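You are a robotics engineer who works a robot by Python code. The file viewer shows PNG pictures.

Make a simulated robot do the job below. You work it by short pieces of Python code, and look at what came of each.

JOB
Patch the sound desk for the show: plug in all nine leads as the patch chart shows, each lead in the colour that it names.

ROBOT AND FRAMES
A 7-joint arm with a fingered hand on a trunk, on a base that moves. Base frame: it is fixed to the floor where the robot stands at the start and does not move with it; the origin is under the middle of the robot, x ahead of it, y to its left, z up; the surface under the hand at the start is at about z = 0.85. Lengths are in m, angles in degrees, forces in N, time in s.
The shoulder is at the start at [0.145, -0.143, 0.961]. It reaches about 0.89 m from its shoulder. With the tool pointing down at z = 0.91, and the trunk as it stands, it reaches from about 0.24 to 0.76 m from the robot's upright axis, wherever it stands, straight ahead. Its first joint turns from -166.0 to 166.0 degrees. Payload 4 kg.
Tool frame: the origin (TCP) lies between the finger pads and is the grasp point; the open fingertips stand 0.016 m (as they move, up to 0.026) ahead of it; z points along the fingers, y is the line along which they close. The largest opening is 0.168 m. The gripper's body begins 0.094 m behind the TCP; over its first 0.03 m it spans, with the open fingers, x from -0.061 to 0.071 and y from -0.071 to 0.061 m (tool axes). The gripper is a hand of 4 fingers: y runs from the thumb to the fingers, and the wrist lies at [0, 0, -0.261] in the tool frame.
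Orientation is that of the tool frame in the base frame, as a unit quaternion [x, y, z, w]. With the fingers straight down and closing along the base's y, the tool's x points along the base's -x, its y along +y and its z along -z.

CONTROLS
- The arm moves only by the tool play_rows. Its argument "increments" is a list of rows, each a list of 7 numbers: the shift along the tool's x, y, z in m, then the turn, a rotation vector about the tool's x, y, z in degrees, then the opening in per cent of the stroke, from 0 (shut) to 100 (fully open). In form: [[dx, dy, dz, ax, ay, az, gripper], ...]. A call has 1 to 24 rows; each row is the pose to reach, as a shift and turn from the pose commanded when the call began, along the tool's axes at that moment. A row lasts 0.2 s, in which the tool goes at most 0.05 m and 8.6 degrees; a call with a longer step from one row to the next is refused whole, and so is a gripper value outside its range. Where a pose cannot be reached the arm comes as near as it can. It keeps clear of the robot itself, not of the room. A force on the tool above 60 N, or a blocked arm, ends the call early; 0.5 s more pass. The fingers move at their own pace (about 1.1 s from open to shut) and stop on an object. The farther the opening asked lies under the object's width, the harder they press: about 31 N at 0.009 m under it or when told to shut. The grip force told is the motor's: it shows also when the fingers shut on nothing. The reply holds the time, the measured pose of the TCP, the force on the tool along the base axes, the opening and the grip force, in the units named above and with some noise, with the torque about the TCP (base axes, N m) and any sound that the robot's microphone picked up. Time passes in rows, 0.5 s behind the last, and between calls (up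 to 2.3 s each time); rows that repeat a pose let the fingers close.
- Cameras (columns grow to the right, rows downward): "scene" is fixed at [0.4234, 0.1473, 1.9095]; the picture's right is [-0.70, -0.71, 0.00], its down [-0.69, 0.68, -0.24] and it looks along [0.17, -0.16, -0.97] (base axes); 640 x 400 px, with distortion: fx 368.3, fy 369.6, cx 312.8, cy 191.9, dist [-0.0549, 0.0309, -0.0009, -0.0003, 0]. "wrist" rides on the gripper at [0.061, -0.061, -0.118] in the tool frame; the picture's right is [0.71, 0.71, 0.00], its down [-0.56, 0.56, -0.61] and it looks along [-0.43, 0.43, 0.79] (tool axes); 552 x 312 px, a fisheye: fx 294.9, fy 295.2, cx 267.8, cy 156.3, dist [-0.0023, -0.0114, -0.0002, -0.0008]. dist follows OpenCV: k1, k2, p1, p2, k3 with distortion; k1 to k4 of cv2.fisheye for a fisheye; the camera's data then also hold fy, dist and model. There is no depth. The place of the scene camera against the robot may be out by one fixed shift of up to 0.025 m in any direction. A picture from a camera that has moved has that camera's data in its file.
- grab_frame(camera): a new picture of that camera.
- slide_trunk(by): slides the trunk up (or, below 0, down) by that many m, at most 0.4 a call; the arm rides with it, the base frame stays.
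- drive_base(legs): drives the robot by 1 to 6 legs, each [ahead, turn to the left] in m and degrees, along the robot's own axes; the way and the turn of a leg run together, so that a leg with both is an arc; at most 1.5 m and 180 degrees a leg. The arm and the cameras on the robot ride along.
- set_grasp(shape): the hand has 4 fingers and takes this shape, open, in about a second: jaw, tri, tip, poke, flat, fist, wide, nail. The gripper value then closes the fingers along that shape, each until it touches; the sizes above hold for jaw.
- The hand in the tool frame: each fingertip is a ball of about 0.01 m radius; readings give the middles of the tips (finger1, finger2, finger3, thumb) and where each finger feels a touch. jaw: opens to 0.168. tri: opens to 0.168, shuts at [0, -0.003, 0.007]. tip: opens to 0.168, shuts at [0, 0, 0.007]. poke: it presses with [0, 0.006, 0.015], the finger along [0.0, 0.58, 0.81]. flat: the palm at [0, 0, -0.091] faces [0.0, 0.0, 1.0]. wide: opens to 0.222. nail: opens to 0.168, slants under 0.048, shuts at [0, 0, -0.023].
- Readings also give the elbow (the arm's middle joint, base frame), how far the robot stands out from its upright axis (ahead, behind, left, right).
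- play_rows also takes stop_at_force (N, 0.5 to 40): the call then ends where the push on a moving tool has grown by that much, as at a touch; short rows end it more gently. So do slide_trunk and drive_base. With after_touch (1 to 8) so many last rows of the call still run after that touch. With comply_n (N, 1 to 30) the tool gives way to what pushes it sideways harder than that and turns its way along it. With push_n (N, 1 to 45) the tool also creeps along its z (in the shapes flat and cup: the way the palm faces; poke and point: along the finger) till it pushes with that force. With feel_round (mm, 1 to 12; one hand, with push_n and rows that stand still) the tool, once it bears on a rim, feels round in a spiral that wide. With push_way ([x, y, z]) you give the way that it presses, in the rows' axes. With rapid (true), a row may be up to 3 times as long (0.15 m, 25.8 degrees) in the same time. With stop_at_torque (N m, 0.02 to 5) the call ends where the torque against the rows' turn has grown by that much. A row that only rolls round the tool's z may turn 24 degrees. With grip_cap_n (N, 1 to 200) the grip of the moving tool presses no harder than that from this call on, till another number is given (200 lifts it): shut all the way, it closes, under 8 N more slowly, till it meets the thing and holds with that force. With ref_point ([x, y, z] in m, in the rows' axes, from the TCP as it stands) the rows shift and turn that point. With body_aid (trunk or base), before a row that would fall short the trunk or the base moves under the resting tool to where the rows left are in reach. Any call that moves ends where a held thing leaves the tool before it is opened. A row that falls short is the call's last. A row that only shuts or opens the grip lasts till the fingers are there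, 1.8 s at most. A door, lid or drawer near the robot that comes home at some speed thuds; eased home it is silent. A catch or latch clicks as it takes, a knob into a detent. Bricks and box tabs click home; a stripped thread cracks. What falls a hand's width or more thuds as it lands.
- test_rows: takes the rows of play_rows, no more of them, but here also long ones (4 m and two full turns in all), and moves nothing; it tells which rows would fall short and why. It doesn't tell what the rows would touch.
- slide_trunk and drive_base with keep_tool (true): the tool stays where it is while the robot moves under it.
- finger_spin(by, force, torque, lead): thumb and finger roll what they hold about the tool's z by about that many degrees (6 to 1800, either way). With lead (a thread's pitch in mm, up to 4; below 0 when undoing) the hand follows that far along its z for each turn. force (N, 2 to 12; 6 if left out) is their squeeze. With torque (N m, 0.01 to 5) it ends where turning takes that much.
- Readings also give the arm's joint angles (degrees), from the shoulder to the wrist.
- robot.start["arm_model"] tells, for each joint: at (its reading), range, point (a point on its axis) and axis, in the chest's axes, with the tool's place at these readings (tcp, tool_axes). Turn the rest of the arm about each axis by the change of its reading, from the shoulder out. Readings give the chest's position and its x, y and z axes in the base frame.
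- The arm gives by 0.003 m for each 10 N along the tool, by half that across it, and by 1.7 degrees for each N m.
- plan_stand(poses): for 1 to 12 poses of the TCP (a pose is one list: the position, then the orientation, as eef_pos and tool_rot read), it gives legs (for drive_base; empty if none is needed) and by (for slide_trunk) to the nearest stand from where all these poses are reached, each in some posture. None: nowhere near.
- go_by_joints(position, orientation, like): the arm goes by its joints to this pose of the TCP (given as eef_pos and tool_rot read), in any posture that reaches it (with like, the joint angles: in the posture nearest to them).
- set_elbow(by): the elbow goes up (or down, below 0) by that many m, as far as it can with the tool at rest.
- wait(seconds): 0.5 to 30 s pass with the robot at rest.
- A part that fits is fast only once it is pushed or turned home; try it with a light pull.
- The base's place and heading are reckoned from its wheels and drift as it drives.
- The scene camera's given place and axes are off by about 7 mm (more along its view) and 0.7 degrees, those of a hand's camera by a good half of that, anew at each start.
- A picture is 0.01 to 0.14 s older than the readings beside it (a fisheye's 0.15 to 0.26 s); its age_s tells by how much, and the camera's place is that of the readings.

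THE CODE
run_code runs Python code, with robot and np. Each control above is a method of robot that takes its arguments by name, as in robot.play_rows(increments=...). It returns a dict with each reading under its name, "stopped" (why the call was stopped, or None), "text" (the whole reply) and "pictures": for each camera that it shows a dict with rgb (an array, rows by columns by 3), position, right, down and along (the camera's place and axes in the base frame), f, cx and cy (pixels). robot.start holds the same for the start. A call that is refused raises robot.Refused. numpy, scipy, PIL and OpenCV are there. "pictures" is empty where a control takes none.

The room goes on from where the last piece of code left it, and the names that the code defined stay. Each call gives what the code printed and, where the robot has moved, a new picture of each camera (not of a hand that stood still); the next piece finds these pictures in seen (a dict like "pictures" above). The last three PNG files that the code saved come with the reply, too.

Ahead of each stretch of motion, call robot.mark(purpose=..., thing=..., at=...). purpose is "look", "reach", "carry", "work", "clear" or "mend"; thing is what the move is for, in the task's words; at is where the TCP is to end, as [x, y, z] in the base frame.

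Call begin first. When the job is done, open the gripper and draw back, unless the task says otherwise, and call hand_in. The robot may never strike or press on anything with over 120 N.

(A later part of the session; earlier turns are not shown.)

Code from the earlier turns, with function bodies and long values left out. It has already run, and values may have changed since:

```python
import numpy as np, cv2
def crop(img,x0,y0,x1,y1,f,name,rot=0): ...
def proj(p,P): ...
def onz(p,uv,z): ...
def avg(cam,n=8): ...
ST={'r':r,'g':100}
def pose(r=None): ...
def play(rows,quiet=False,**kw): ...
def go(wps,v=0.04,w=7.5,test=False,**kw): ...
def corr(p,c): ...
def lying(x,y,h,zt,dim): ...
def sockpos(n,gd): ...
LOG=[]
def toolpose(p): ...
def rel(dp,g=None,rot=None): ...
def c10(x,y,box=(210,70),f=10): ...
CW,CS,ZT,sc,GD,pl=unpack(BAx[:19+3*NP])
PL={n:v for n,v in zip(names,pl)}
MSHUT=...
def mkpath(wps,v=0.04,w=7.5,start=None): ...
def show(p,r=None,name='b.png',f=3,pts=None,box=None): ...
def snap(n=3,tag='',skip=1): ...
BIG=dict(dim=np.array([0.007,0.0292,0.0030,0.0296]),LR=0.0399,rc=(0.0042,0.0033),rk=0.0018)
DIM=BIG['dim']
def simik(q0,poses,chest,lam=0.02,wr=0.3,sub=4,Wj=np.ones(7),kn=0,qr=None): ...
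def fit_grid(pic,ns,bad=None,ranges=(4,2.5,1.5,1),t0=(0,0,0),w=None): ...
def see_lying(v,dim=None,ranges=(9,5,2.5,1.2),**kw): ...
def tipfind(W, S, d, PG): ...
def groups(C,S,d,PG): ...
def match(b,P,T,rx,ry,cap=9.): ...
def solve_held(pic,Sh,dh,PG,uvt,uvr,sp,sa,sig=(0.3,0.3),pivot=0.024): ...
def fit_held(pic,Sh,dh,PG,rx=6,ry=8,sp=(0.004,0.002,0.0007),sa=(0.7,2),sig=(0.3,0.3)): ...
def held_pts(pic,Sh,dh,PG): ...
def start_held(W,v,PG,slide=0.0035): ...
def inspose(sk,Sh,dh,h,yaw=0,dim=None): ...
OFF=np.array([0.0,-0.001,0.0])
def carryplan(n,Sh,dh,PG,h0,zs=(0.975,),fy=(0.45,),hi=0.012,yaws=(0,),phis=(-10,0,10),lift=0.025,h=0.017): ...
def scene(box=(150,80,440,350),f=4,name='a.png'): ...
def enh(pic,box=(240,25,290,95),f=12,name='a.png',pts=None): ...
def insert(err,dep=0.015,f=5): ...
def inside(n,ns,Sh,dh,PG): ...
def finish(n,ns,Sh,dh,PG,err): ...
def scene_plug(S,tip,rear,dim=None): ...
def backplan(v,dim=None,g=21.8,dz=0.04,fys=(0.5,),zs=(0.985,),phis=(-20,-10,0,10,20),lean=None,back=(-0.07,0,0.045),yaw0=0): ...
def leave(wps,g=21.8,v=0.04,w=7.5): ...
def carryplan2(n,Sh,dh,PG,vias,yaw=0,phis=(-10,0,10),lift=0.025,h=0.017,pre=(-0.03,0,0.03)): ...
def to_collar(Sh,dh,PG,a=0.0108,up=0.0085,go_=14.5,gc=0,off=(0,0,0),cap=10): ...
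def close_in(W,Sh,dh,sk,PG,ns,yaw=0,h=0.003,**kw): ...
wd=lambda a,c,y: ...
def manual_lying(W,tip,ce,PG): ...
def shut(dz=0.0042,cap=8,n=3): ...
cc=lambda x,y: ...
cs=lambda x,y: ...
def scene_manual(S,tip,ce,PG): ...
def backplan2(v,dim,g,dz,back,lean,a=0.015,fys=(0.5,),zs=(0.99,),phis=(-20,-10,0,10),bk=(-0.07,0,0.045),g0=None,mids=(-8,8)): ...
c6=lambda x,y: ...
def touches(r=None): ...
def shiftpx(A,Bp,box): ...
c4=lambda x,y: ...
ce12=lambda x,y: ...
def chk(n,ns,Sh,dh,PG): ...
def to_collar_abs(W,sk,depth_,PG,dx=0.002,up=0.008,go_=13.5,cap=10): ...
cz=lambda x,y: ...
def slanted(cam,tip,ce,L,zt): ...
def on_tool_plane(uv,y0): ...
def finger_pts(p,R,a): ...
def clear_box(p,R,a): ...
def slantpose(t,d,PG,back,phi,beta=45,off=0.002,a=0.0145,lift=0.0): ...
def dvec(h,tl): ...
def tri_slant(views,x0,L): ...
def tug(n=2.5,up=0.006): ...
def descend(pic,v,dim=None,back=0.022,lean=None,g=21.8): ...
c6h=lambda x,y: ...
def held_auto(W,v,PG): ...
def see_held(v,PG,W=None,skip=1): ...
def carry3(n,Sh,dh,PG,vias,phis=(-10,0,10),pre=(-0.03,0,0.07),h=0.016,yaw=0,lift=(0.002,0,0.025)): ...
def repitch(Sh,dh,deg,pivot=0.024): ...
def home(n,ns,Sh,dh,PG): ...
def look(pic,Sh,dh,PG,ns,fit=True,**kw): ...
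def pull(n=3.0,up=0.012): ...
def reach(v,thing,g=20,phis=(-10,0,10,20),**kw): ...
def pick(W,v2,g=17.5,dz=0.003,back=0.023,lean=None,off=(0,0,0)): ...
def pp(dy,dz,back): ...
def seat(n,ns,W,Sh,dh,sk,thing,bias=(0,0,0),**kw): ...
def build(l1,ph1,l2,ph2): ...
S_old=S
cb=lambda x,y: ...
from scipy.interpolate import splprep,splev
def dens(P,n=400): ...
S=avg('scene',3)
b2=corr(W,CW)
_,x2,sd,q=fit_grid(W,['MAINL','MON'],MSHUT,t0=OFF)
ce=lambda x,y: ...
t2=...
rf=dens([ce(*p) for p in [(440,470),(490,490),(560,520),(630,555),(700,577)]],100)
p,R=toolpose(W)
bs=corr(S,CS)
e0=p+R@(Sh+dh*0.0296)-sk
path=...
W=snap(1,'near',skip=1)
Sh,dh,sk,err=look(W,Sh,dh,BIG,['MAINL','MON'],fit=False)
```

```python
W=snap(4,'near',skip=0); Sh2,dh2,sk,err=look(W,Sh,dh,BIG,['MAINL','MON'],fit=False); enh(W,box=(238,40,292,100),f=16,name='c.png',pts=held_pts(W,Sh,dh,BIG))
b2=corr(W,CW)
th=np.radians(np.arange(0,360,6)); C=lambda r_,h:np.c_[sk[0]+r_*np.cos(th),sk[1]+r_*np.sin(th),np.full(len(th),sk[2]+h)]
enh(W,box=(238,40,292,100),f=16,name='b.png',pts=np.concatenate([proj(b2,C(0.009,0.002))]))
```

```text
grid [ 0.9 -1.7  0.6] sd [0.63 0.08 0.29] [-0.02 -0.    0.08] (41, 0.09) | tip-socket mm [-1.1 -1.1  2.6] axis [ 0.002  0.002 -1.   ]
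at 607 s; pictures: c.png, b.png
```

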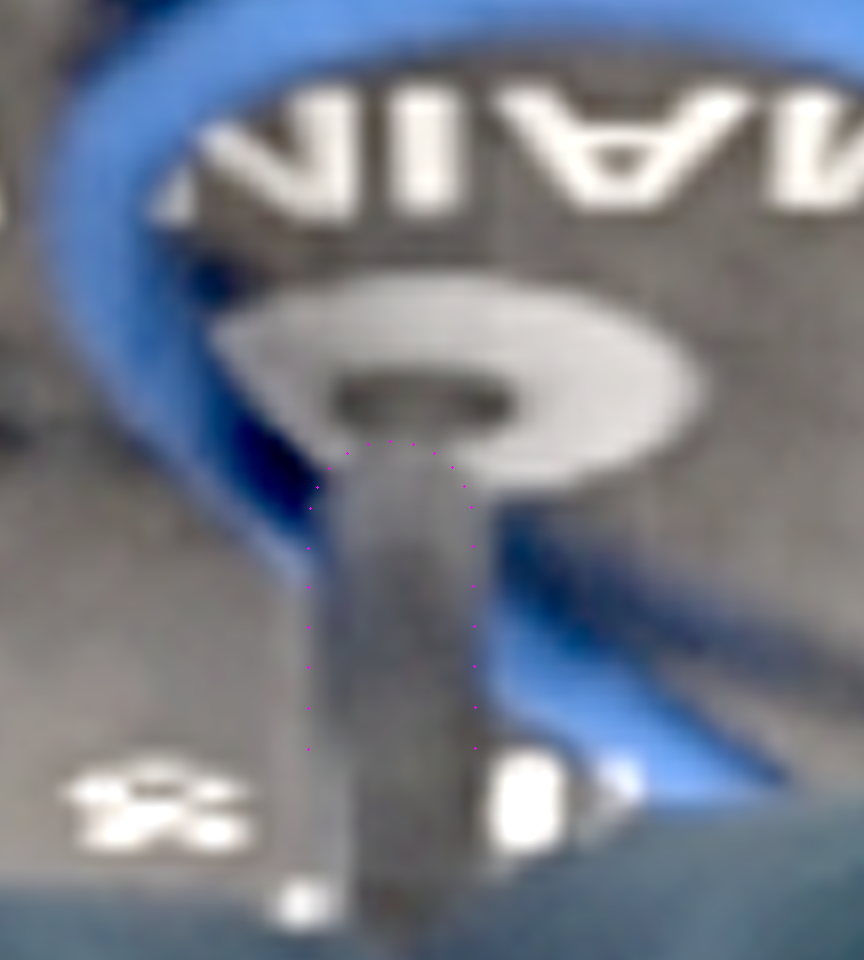

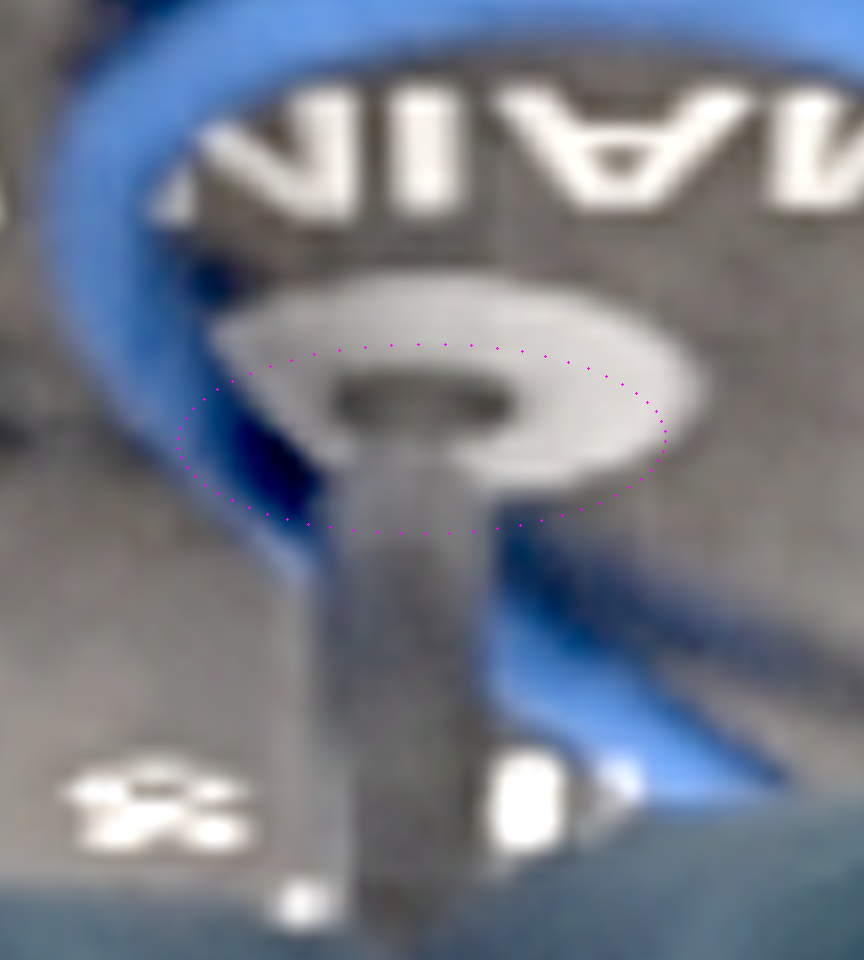

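```python
robot.mark(purpose='work',thing='white plug into MIXER MAIN L',at=[float(x) for x in pose()[0]-[0,0,0.015]])
Sh,dh=solve_held(W,Sh,dh,BIG,np.array([262.8,67.5]),np.array([262.9,187.6]),(0.0005,0.001,0.0002),(0.05,2))
err=np.array([-0.0011,-0.0007,0.0026])
r=insert(err); e,dr=inside('MAINL',['MON','AUX'],Sh,dh,BIG)
```

```text
held: moved [-0.   0.2 -0. ] pitch,yaw [0.  0.3] res [-0.   0.1 -0.  -0.1] tip uwz [21.3 -0.4 45. ] beta 45.7
t 609.0 stop: None | p [0.6904, 0.0863, 0.9389] F [-0.7, 0.3, 4.1] T [0.02, -0.1, -0.01] gap 0.0061 gf 8.0 q [-57.6, 70.8, 16.2, 132.1, -9.6, -13.4, -56.0] chest z 1.1013
    touch: [-, [-0.0062, 0.0154, 0.0076], [-0.0145, 0.0058, 0.0074], -]
    joints allow a turn about the tool's z of: [220.0, -120.0]
   tip-socket [ -0.7  -0.1 -11.7] (34, 0.07) collar shift px [0.  0.6] 0.61
at 610 s; pictures: scene, wrist, a.png
```

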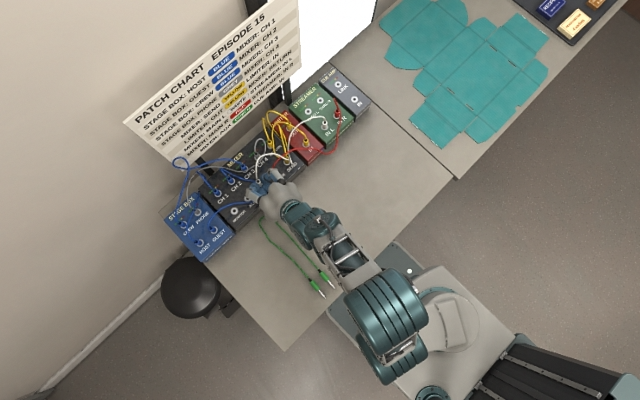

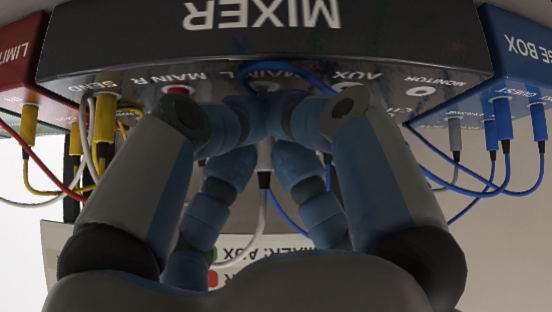

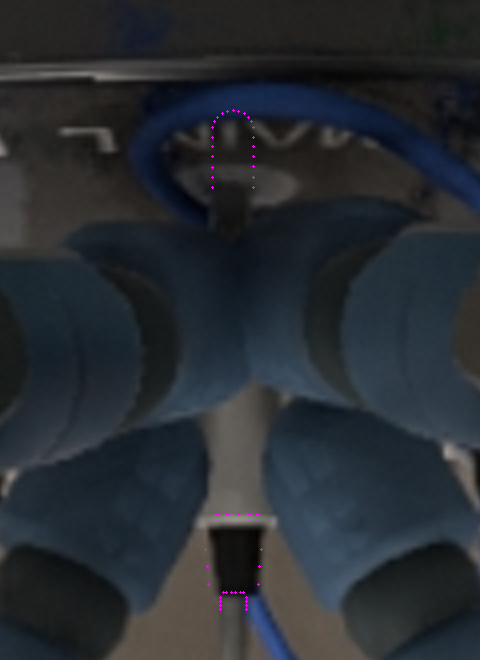

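```python
ok=home('MAINL',['MON','AUX'],Sh,dh,BIG); print(ok)
Wh=snap(3,'home',skip=0); enh(Wh,box=(232,66,302,116),f=14,name='c.png')
```

```text
to collar [ 4.7 -0.7 19.2]
t 615.1 stop: None | p [0.6961, 0.0859, 0.9557] F [-0.4, -0.4, 1.2] T [-0.01, -0.01, -0.02] gap 0.0072 gf 5.3 q [-57.3, 70.2, 13.6, 130.9, -9.3, -9.8, -55.2] chest z 1.1012
    touch: [[0.0034, 0.0004, 0.0088], [-0.0011, 0.0092, 0.0105], [-0.01, 0.001, 0.0103], [-0.0002, -0.0052, 0.0104]]
    joints allow a turn about the tool's z of: [220.0, -120.0]
   tips uwz [[6.6, 7.3, 5.1], [-10.9, 11.6, 7.4], [-11.7, -11.3, 7.2], [6.9, -7.4, 6.1]]
t 617.6 stop: None | p [0.6949, 0.0859, 0.9358] F [-3.2, 1.3, 19.0] T [-0.02, -0.22, 0.0] gap 0.0071 gf 5.0 q [-57.0, 70.0, 17.8, 132.2, -9.8, -16.2, -56.5] chest z 1.1021
    mean force: [-1.28, 0.48, 12.44]
    touch: [[0.0036, -0.0001, 0.0081], [0.0001, 0.0102, 0.0101], [-0.0113, 0.0008, 0.0103], [0.001, -0.0046, 0.0088]]
    joints allow a turn about the tool's z of: [230.0, -120.0]
    heard: snap
   tips uwz [[5.7, 6.6, 4.8], [-10.9, 11.6, 7.4], [-11.7, -11.3, 7.2], [7.0, -7.0, 5.8]]
t 619.6 stop: None | p [0.6952, 0.0849, 0.9393] F [-1.7, -0.3, -1.4] T [-0.03, 0.14, 0.03] gap 0.0068 gf 7.4 q [-56.6, 69.4, 16.2, 131.5, -9.3, -12.6, -55.8] chest z 1.1026
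    mean force: [-1.35, 0.34, -0.72]
    touch: [[0.0038, 0.0007, 0.0084], [-0.005, 0.0093, 0.0085], [-0.0092, 0.004, 0.0072], [-0.0002, -0.0038, 0.0083]]
    joints allow a turn about the tool's z of: [220.0, -120.0]
   balls rel socket mm [[-13.5, 6.5, 27.6], [0.1, 11.1, 38.3], [-1.1, -10.6, 39.0], [-14.2, -7.0, 27.2]] (36, 0.07)
True
at 620 s; pictures: scene, wrist, b.png, c.png
```

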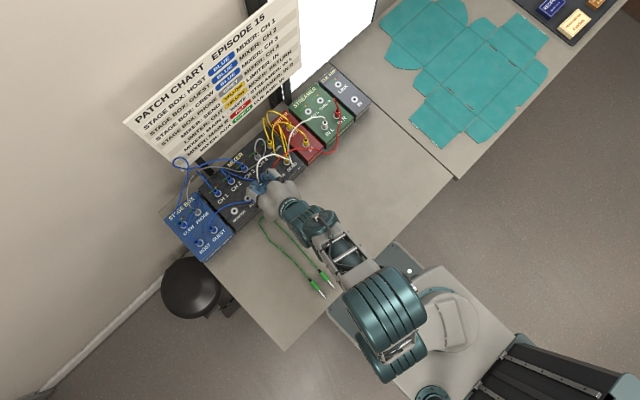

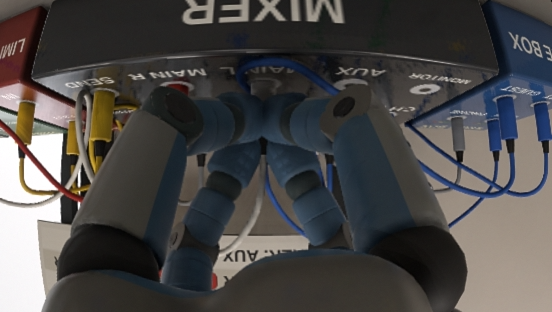

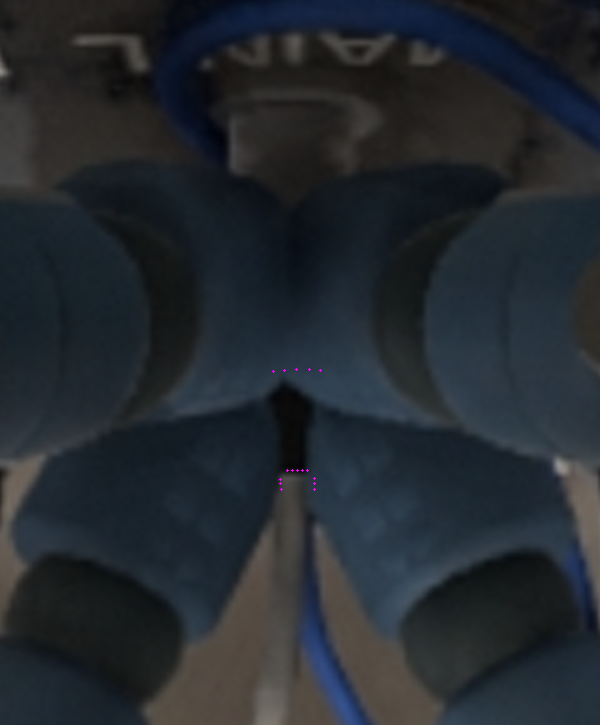

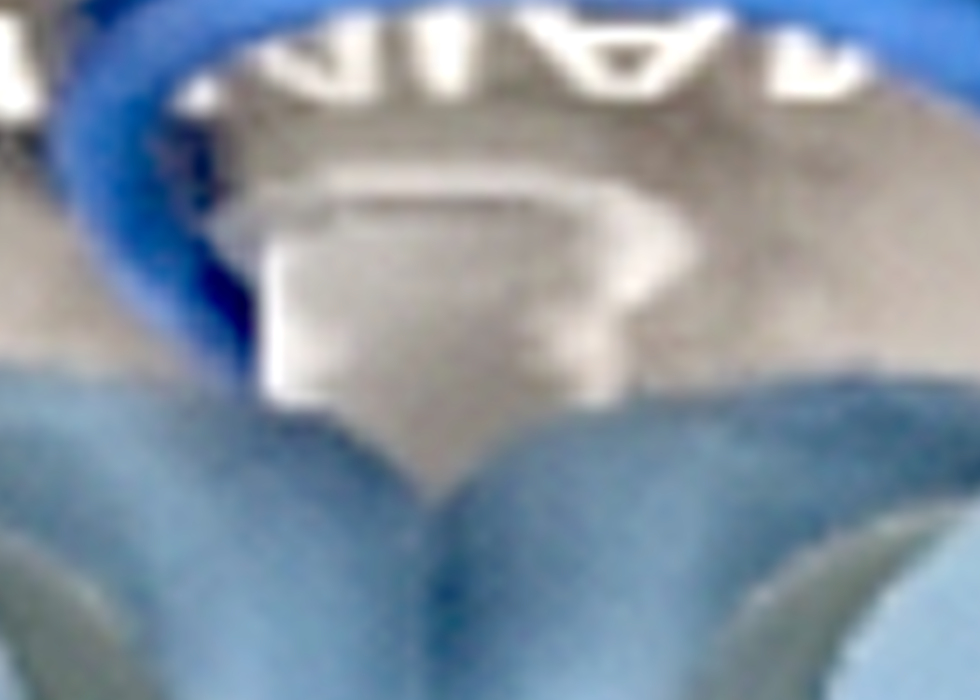

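```python
S=avg('scene',3); crop(S['rgb'],250,205,345,305,10,'a.png'); crop(S['rgb'],205,150,285,225,12,'b.png')
Wn=[p for p in LOG if p['tag']=='near'][-1]; crop(Wn['rgb'],270,20,450,170,6,'c.png')
```

```text
at 620 s; pictures: a.png, b.png, c.png
```

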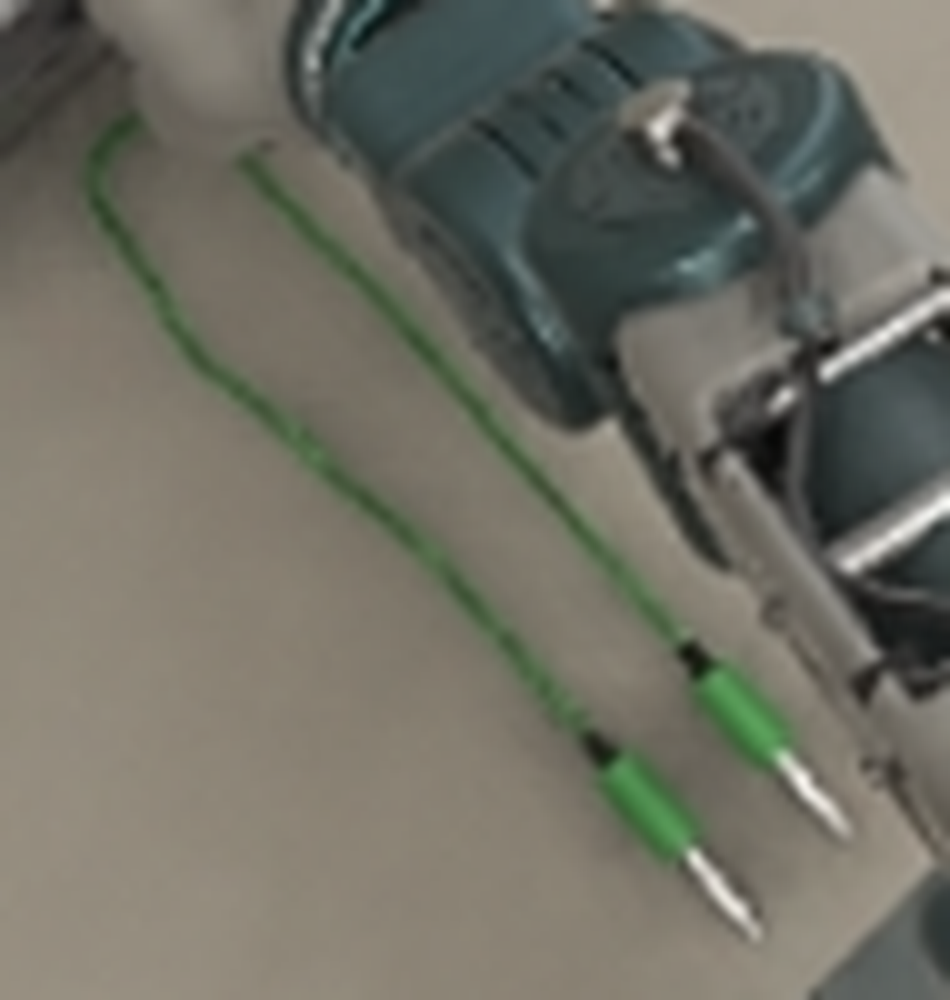

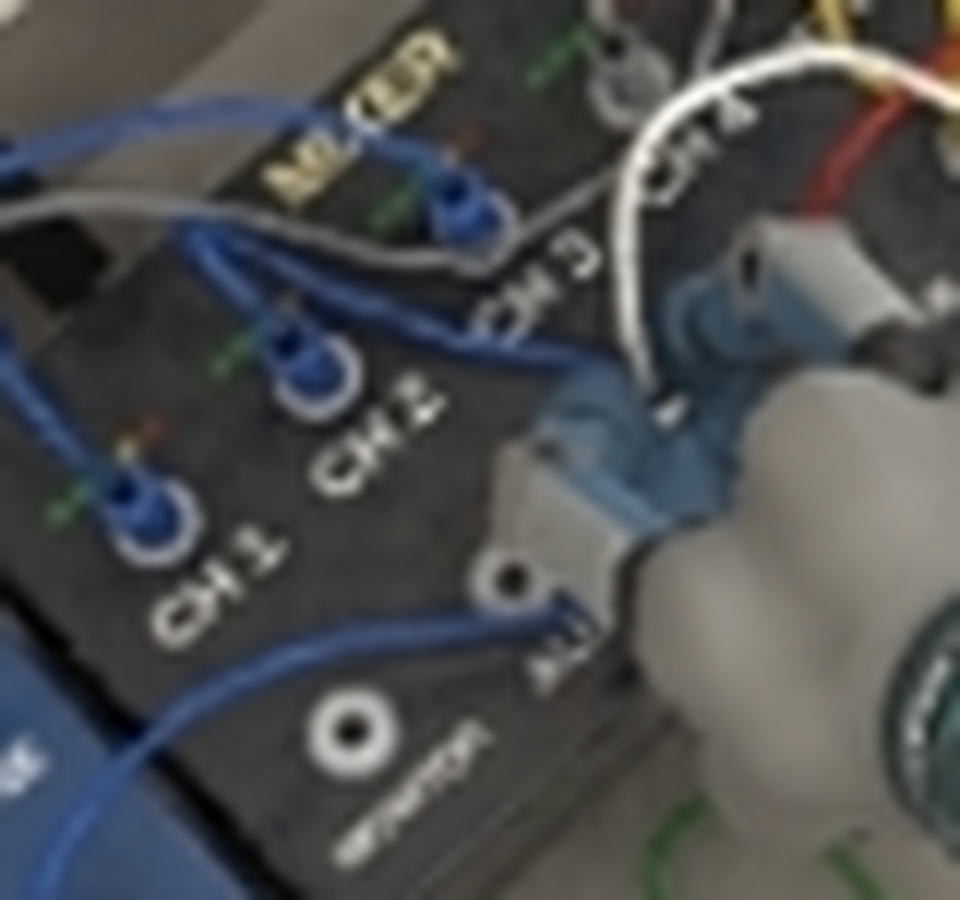

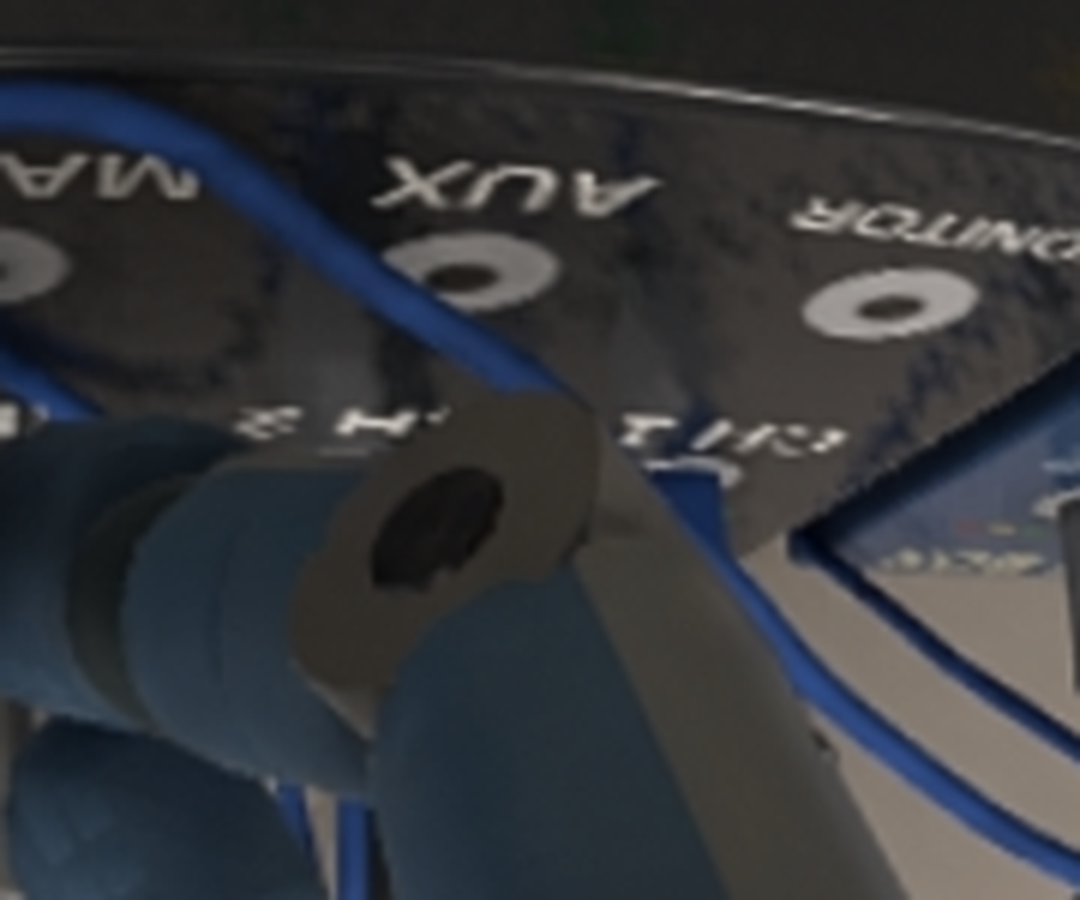

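```python
bs=corr(S,CS); bw=corr(Wn,CW); _,x0,_,_=fit_grid(Wn,['MAINL','MON'],MSHUT,t0=OFF)
DW=dens([c10(x,y,(270,20),6) for x,y in [(60,105),(130,120),(200,155),(270,212),(340,265),(410,312),(480,355),(545,395),(640,482),(740,592),(810,682),(900,755),(1000,822),(1078,862)]])
ts=[c10(x,y,(205,150),12) for x,y in [(570,617),(500,625),(430,630),(360,640),(290,660),(220,688),(160,730),(110,782),(65,840)]]
for uv in dens(ts,20):
    zs=np.linspace(0.9037,0.99,174); P=np.array([onz(bs,uv,z) for z in zs]); U_=proj(bw,P+x0[:3])
    D=np.linalg.norm(U_[:,None]-DW[None],axis=2); k=np.unravel_index(D.argmin(),D.shape); e=(P[k[0]]-sockpos('AUX',GD))*1000
    print(e.round(1),'r',np.hypot(*e[:2]).round(1),k[1],D.min().round(1))
cb=lambda x,y:c10(x,y,(250,205),10)
vG1=scene_manual(S,cb(762,940),cb(588,734),BIG); vG2=scene_manual(S,cb(850,838),cb(684,646),BIG)
g_=[cb(*p) for p in [(588,734),(520,655),(440,565),(370,500),(300,440),(210,370),(160,295),(110,220),(97,175),(120,130)]]+[c4(462,546),c4(490,555)]+[cb(*p) for p in [(245,162),(330,245),(420,345),(500,440),(590,540),(684,646)]]
P=onz(bs,dens(g_,200),ZT+0.002); print('cord length',np.linalg.norm(np.diff(P,axis=0),axis=1).sum())
```

```text
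[-20.   -3.2  17.5] r 20.3 160 0.0
[-16.3   2.4  19. ] r 16.5 178 0.2
[-12.6   7.8  21. ] r 14.8 196 0.1
[-9.  13.1 24. ] r 15.9 215 0.2
[-5.3 18.2 26.5] r 19.0 231 0.1
[-1.8 23.5 29.5] r 23.6 248 0.3
[ 1.  28.9 33.9] r 28.9 269 0.2
[ 3.1 34.4 39.4] r 34.5 291 0.0
[ 5.3 40.1 43.4] r 40.4 309 0.3
[ 7.4 45.9 46.4] r 46.5 325 0.2
[ 9.4 51.8 48.9] r 52.7 340 0.3
[11.1 57.8 51.9] r 58.8 355 0.2
[12.2 63.8 54.9] r 65.0 370 0.2
[12.6 70.1 57.4] r 71.2 385 0.1
[12.5 76.4 59.9] r 77.4 399 0.6
[12.8 82.9 58.9] r 83.9 399 7.4
[12.5 89.3 58.4] r 90.2 399 14.5
[12.  95.8 57.4] r 96.5 399 21.4
[ 11.3 102.2  56.4] r 102.8 399 28.4
[ 10.1 108.6  55.9] r 109.0 399 35.2
   scene manual [ 0.3926  0.1689 -3.5842] len 0.0729
   scene manual [ 0.393   0.1329 -3.2141] len 0.069
cord length 0.4550854513519923
at 620 s; pictures: none, as the robot has not moved
```

```python
from scipy.ndimage import map_coordinates,gaussian_filter
bs=corr(S_old,CS); I=S_old['rgb'].astype(float); Gm=gaussian_filter(I[...,1]-0.5*(I[...,0]+I[...,2]),0.6)
T0=dens(g_,90)
for it in range(3):
    d=np.gradient(T0,axis=0); d/=np.linalg.norm(d,axis=1)[:,None]; nn=np.c_[-d[:,1],d[:,0]]; s_=np.linspace(-3,3,25)
    V=map_coordinates(Gm,[(T0[:,None]+s_[None,:,None]*nn[:,None])[...,1],(T0[:,None]+s_[None,:,None]*nn[:,None])[...,0]],order=1); V=np.maximum(V-V.min(1,keepdims=True)-3,0)**2+1e-6
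    o_=(V*s_).sum(1)/V.sum(1); o_[:2]=0; o_[-2:]=0; T1=T0+o_[:,None]*nn
    tck,u=splprep(T1.T,s=len(T1)*0.03,k=3); T0=np.array(splev(np.linspace(0,1,90),tck)).T
P=onz(bs,np.array(splev(np.linspace(0,1,600),tck)).T,ZT+0.002); print('cord length',np.linalg.norm(np.diff(P,axis=0),axis=1).sum(),P[[0,-1]].round(4),P[:,0].max())
print([ (lying(*v_,ZT,DIM)[0]-lying(*v_,ZT,DIM)[1]*0.0399).round(4) for v_ in (vG1,vG2,PL['G1'],PL['G2'])])
print('span',np.linalg.norm(sockpos('AUX',GD)-sockpos('CUEIN',GD)),sockpos('CUEIN',GD),sockpos('AUX',GD))
show(bs,None,'a.png',f=10,box=(250,205,345,305),pts=T0)
```

```text
cord length 0.4525784719308621 [[0.4341 0.1657 0.8516]
 [0.4325 0.1294 0.8516]] 0.6486947019829002
[array([0.4325, 0.1664, 0.8566]), array([0.4328, 0.1306, 0.8566]), array([0.433 , 0.1671, 0.8566]), array([0.4324, 0.1309, 0.8566])]
span 0.42500000000000004 [ 0.7063 -0.2891  0.9037] [0.706  0.1359 0.9037]
at 620 s; pictures: a.png
```

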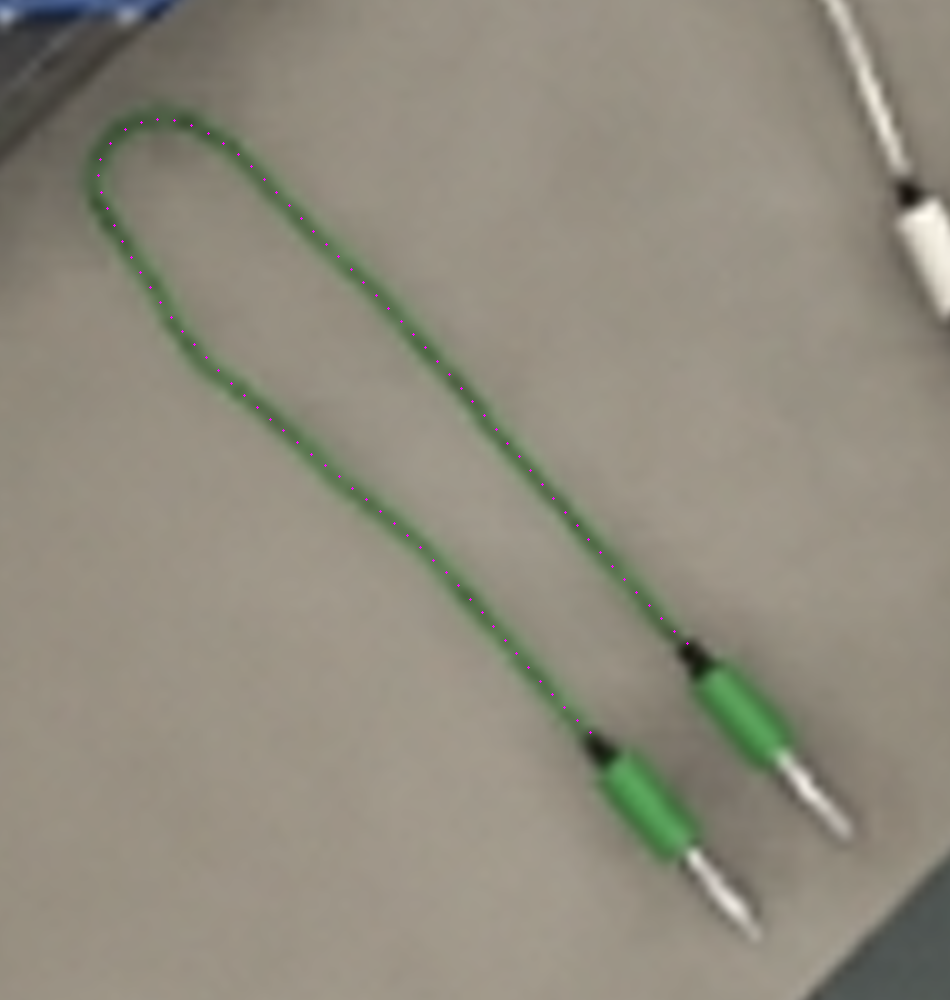

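```python
v=(vG1+PL['G1'])/2
wps,o=backplan2(v,DIM,17.5,0.04,0.022,45,g0=17.5,zs=(0.985,),phis=(-20,-10,0,10,20),mids=(8,-8))
print(o.round(0)); go(wps,test=True)
```

```text
cost 187 (0.985, 0.5, 10, 8) rows 16 end [-54.  53.  32. 112. -16.  81. -27.   0.] max|q5| 19.0 min q4 112.0 max q6 81.0 err 0.0
   cost 188 (0.985, 0.5, 0, 8) rows 16 end [-57.  57.  33. 110. -15.  82. -28.   0.] max|q5| 15.0 min q4 110.0 max q6 82.0 err 0.0
   cost 189 (0.985, 0.5, 0, -8) rows 16 end [-57.  57.  33. 110. -15.  82. -28.   0.] max|q5| 15.0 min q4 110.0 max q6 82.0 err 0.0
[[-57.  70.  16. 132.  -9. -13. -56.   0.]
 [-57.  71.  10. 134. -10.  -7. -56.   0.]
 [-59.  74.   0. 138. -10.   2. -57.   0.]
 [-58.  76.  -4. 138. -11.  11. -57.   0.]
 [-57.  75.  -5. 135. -12.  22. -55.   0.]
 [-56.  74.  -5. 132. -13.  33. -54.   0.]
 [-55.  72.  -4. 128. -13.  42. -51.   0.]
 [-54.  70.  -2. 125. -14.  50. -48.   0.]
 [-53.  68.   1. 122. -16.  58. -45.   0.]
 [-52.  66.   4. 119. -19.  65. -41.   0.]
 [-52.  64.   7. 117. -19.  71. -38.   0.]
 [-53.  61.  11. 116. -18.  75. -36.   0.]
 [-53.  58.  16. 115. -16.  77. -34.   0.]
 [-53.  56.  22. 114. -15.  79. -31.   0.]
 [-54.  54.  28. 113. -16.  80. -28.   0.]
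 [-54.  53.  32. 112. -16.  81. -27.   0.]]
16 every row is in reach
fingertips at the last pose, as now bent (base frame): [[0.402, 0.175, 0.916], [0.412, 0.179, 0.903], [0.412, 0.158, 0.904], [0.401, 0.162, 0.916]]
at 620 s; pictures: scene, wrist
```

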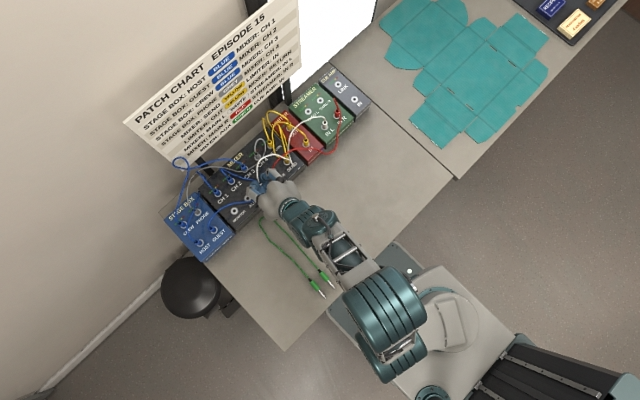

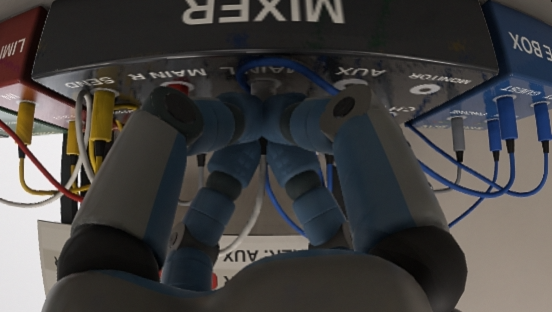

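```python
W,v2=reach(v,'green lead, first plug',g=17.5,phis=(10,))
```

```text
cost 187 (0.985, 0.5, 10, 8) rows 16 end [-54.  53.  32. 112. -16.  81. -27.   0.] max|q5| 19.0 min q4 112.0 max q6 81.0 err 0.0
t 624.1 stop: None | p [0.4082, 0.1697, 0.9159] F [-0.1, 0.2, -0.3] T [0.0, 0.0, 0.0] gap 0.0289 gf 0.0 q [-54.0, 53.4, 31.5, 111.9, -16.9, 81.1, -25.8] chest z 1.1021
    joints allow a turn about the tool's z of: [200.0, -230.0]
   plug [ 0.3941  0.1681 -3.0018] was [ 0.3929  0.1688 -2.9266] (33, 0.31)
at 624 s; pictures: scene, wrist, b.png
```

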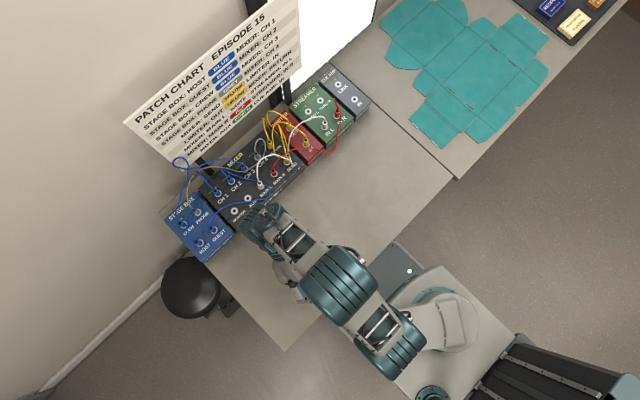

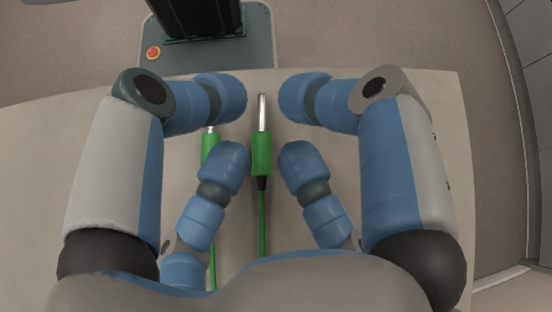

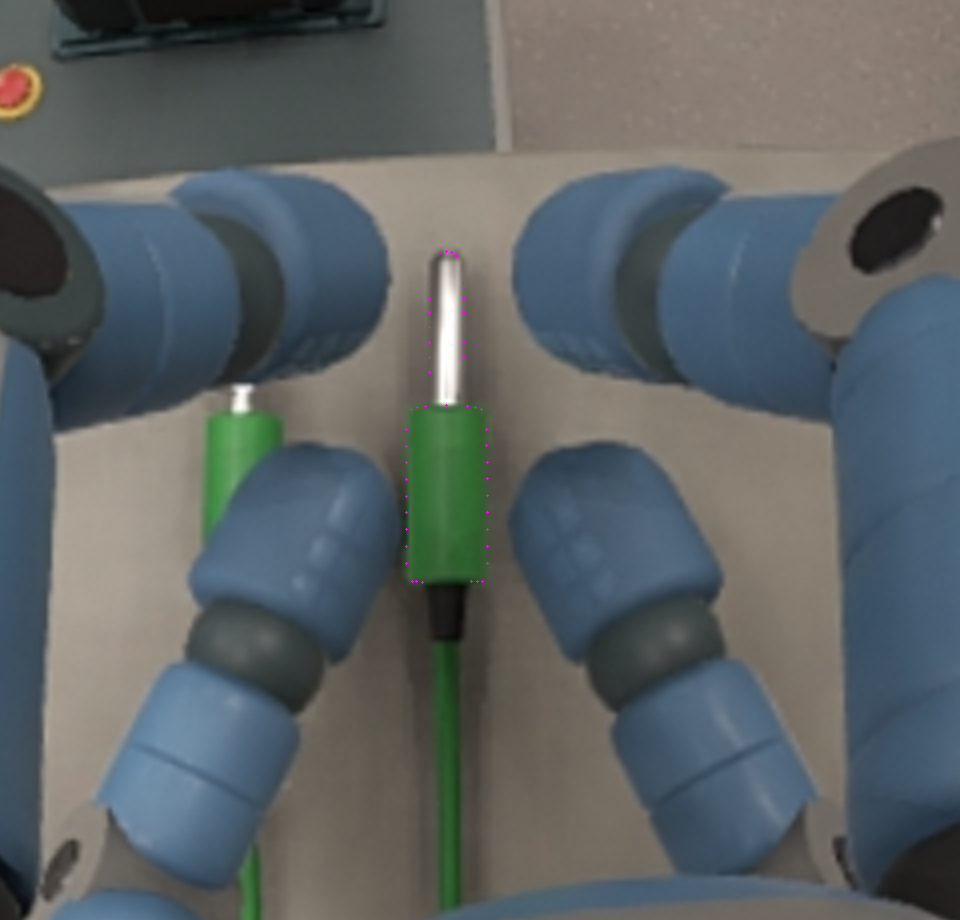

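```python
W,Sh,dh=pick(W,v2,g=17.5,dz=0.003)
```

```text
t 626.8 stop: stopped in row 11: the force on the tool changed by as much as was asked; the commanded pose now lies on the row's line, as far along as the tool got | p [0.4113, 0.1666, 0.8774] F [0.1, -0.5, -0.1] T [-0.02, 0.01, 0.01] gap 0.0294 gf 0.0 q [-52.4, 51.1, 36.9, 112.2, -12.6, 75.2, -29.9] chest z 1.1021
    joints allow a turn about the tool's z of: [200.0, -230.0]
    stopped in row 11: the force on the tool changed by as much as was asked; the commanded pose now lies on the row's line, as far along as the tool got
   tips uwz [[17.3, 17.0, 7.2], [-17.3, 17.6, 6.3], [-17.3, -17.0, 7.1], [17.6, -18.0, 7.2]] ball h [34.9 11.2 10.6 35. ] a_eff 17.3 
   touch offsets []
t 628.0 stop: None | p [0.4108, 0.1669, 0.8756] F [-1.3, 0.2, 2.8] T [-0.02, -0.02, 0.04] gap 0.0058 gf 0.0 q [-52.4, 51.0, 37.3, 112.2, -12.5, 74.9, -30.0] chest z 1.1021
    mean force: [-0.28, 0.11, 2.29]
    touch: [-, [-0.0053, 0.0193, 0.0127], [-0.0179, 0.0066, 0.0113], -]
    joints allow a turn about the tool's z of: [200.0, -230.0]
t 629.0 stop: None | p [0.4122, 0.1667, 0.8746] F [-0.1, -0.6, 0.5] T [-0.04, 0.0, -0.02] gap 0.0061 gf 8.0 q [-52.4, 51.0, 37.4, 112.2, -12.4, 74.8, -30.0] chest z 1.1021
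    mean force: [0.01, 0.05, 0.65]
    touch: [-, [-0.0061, 0.0147, 0.0073], [-0.0151, 0.0063, 0.006], -]
   tips uwz [[7.8, 7.6, 7.1], [-13.1, 13.2, 6.1], [-11.8, -12.5, 6.7], [5.1, -5.2, 6.1]]
   tips uwz [[7.8, 7.6, 7.1], [-13.1, 13.2, 6.1], [-11.8, -12.5, 6.7], [5.1, -5.2, 6.1]] ball h [25.6 11.5 11.9 24.3] a_eff 12.9 
   touch offsets [(1, [-0.1, -7.1, -2.0], 'theta', 16), (2, [3.2, 6.1, -1.8], 'theta', 15)]
   slide 0.0
   tip px [264.4  66.1] [ 1.8 -2.2] 0.78 rear px [264.7 187.6] [ 1.6 -0.2] 0.34
   held: moved [ 0.2  0.9 -1.2] pitch,yaw [1.1 0.2] res [-0.   1.1 -0.  -0.9] tip uwz [22.4  0.5 44. ] beta 46.2
at 630 s; pictures: scene, wrist, a.png
```

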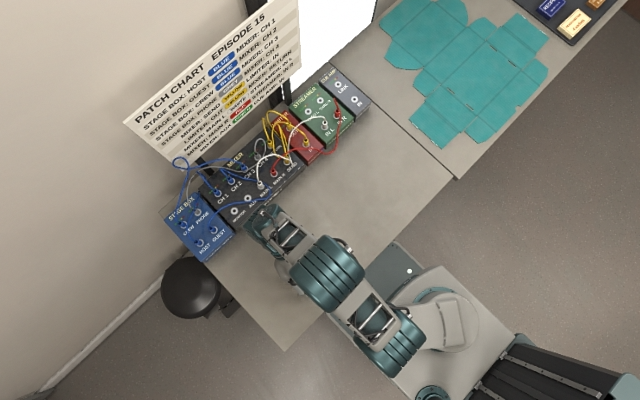

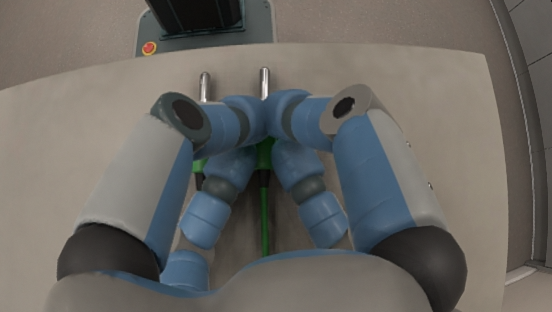

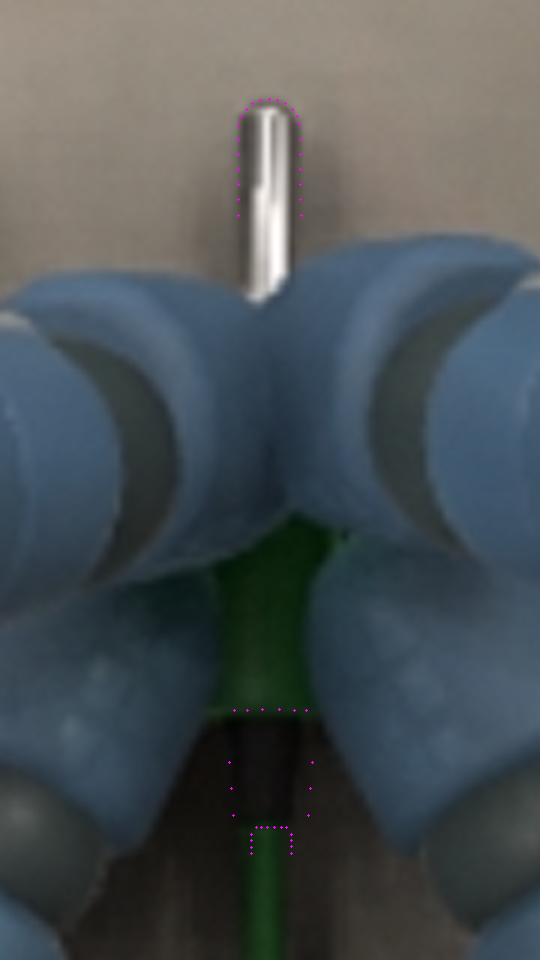

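```python
Sh,dh=solve_held(W,*start_held(W,v2,BIG,0.0),BIG,c6h(269,99),c6h(262,822),(0.004,0.002,0.0005),(0.4,2))
wps=carry3('AUX',Sh,dh,BIG,[((0.535,0.205,0.995),3,0)],phis=(-10,0,10),pre=(-0.036,0.018,0.032),h=0.017)
r=ST['r']; ps=mkpath(wps,0.035,6.5); o=simik(np.array(r['joint angles']),ps,np.array(r['chest position']),sub=2); print(o.round(0))
print(np.array([p+R@(Sh+dh*0.0296) for p,R,g in ps]).round(3))
go(wps,v=0.035,w=6.5,test=True)
```

```text
held: moved [ 0.8  0.3 -0.6] pitch,yaw [0.4 0.8] res [-0.   1.1  0.  -0.9] tip uwz [21.9  0.5 45.4] beta 45.5
   cost 185 (0, 0) rows 19 end [-60.  61.  11. 131.  -0.  -7. -46.   0.] max|q5| 14.0 min q4 109.0 max q6 78.0 err 0.0
[[-52.  51.  37. 112. -13.  76. -29.   0.]
 [-52.  51.  35. 112. -14.  77. -29.   0.]
 [-53.  52.  31. 113. -14.  78. -29.   0.]
 [-55.  53.  24. 115. -12.  76. -30.   0.]
 [-56.  54.  19. 115. -12.  75. -30.   0.]
 [-58.  53.  15. 113. -11.  75. -29.   0.]
 [-59.  52.  12. 111.  -9.  73. -29.   0.]
 [-59.  51.  10. 109.  -6.  71. -31.   0.]
 [-60.  51.   8. 110.  -2.  66. -33.   0.]
 [-61.  51.   6. 112.   1.  60. -36.   0.]
 [-62.  53.   4. 114.   2.  53. -37.   0.]
 [-63.  54.   3. 117.   3.  45. -39.   0.]
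 [-63.  56.   1. 121.   3.  37. -40.   0.]
 [-63.  58.   0. 124.   3.  27. -42.   0.]
 [-63.  60.   0. 128.   2.  18. -43.   0.]
 [-63.  62.   1. 131.   1.   7. -44.   0.]
 [-62.  61.   4. 131.   0.   2. -45.   0.]
 [-60.  61.   8. 131.  -0.  -4. -46.   0.]
 [-60.  61.  11. 131.  -0.  -7. -46.   0.]]
[[0.365 0.17  0.864]
 [0.366 0.17  0.876]
 [0.369 0.17  0.886]
 [0.381 0.174 0.898]
 [0.401 0.181 0.912]
 [0.426 0.189 0.926]
 [0.454 0.197 0.938]
 [0.482 0.203 0.947]
 [0.507 0.206 0.951]
 [0.53  0.204 0.95 ]
 [0.553 0.199 0.949]
 [0.576 0.192 0.949]
 [0.598 0.182 0.949]
 [0.621 0.172 0.949]
 [0.643 0.163 0.95 ]
 [0.665 0.154 0.951]
 [0.682 0.146 0.945]
 [0.699 0.138 0.928]
 [0.706 0.135 0.921]]
19 every row is in reach
fingertips at the last pose, as now bent (base frame): [[0.687, 0.143, 0.959], [0.701, 0.149, 0.974], [0.701, 0.123, 0.974], [0.688, 0.131, 0.962]]
at 632 s; pictures: scene, wrist
```

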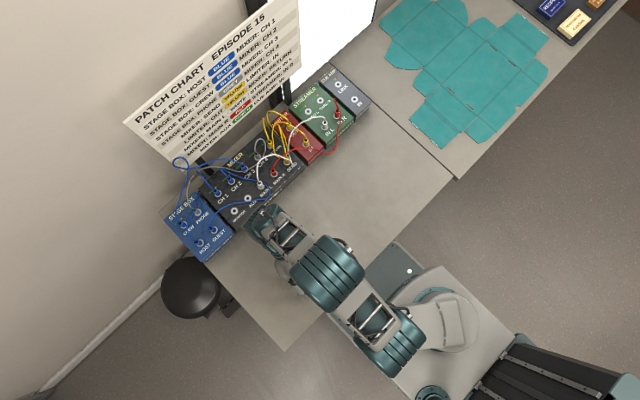

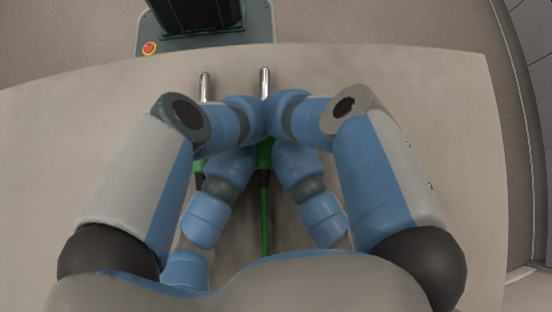

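```python
robot.mark(purpose='carry',thing='green lead, first plug to MIXER AUX',at=[float(x) for x in wps[-1][0]])
r=go(wps,v=0.035,w=6.5); touches()
W=snap(1,'over')
Sh0,dh0=Sh,dh
Sh,dh,sk,err=look(W,Sh,dh,BIG,['AUX','MON'],sa=(0.1,2))
```

```text
t 637.2 stop: None | p [0.6878, 0.1359, 0.9715] F [0.1, 0.0, -0.2] T [-0.01, -0.01, 0.01] gap 0.0064 gf 7.7 q [-58.9, 59.6, 9.3, 132.1, 0.1, -7.1, -46.2] chest z 1.1005
    touch: [-, [-0.0061, 0.0147, 0.0075], [-0.0139, 0.0061, 0.0066], -]
    joints allow a turn about the tool's z of: [220.0, -130.0]
   tips uwz [[7.8, 7.6, 7.1], [-13.1, 13.2, 6.1], [-12.8, -13.4, 5.5], [5.1, -5.2, 6.1]] ball h [111.2 126.8 127.5 114.1] a_eff 13.3 
   touch offsets [(1, [2.1, -7.1, 0.3], 'theta', -2), (2, [1.7, 7.9, 0.0], 'theta', 0)]
   tip px [264.6  66.6] [0.2 0.2] 0.63 rear px [262.7 185.9] [-0.6 -0.4] 0.59
   held: moved [ 0.1 -0.2  0.1] pitch,yaw [-0.   0.4] res [ 0.  -0.9  0.   0.8] tip uwz [21.9  0.6 45.5] beta 45.5
   grid [-1.2 -1.8  0.2] sd [0.37 0.06 0.2 ] [-0.05  0.   -0.19] (46, 0.1) | tip-socket mm [-2.3  0.7 18. ] axis [ 0.004  0.005 -1.   ]
at 638 s; pictures: scene, wrist, b.png
```

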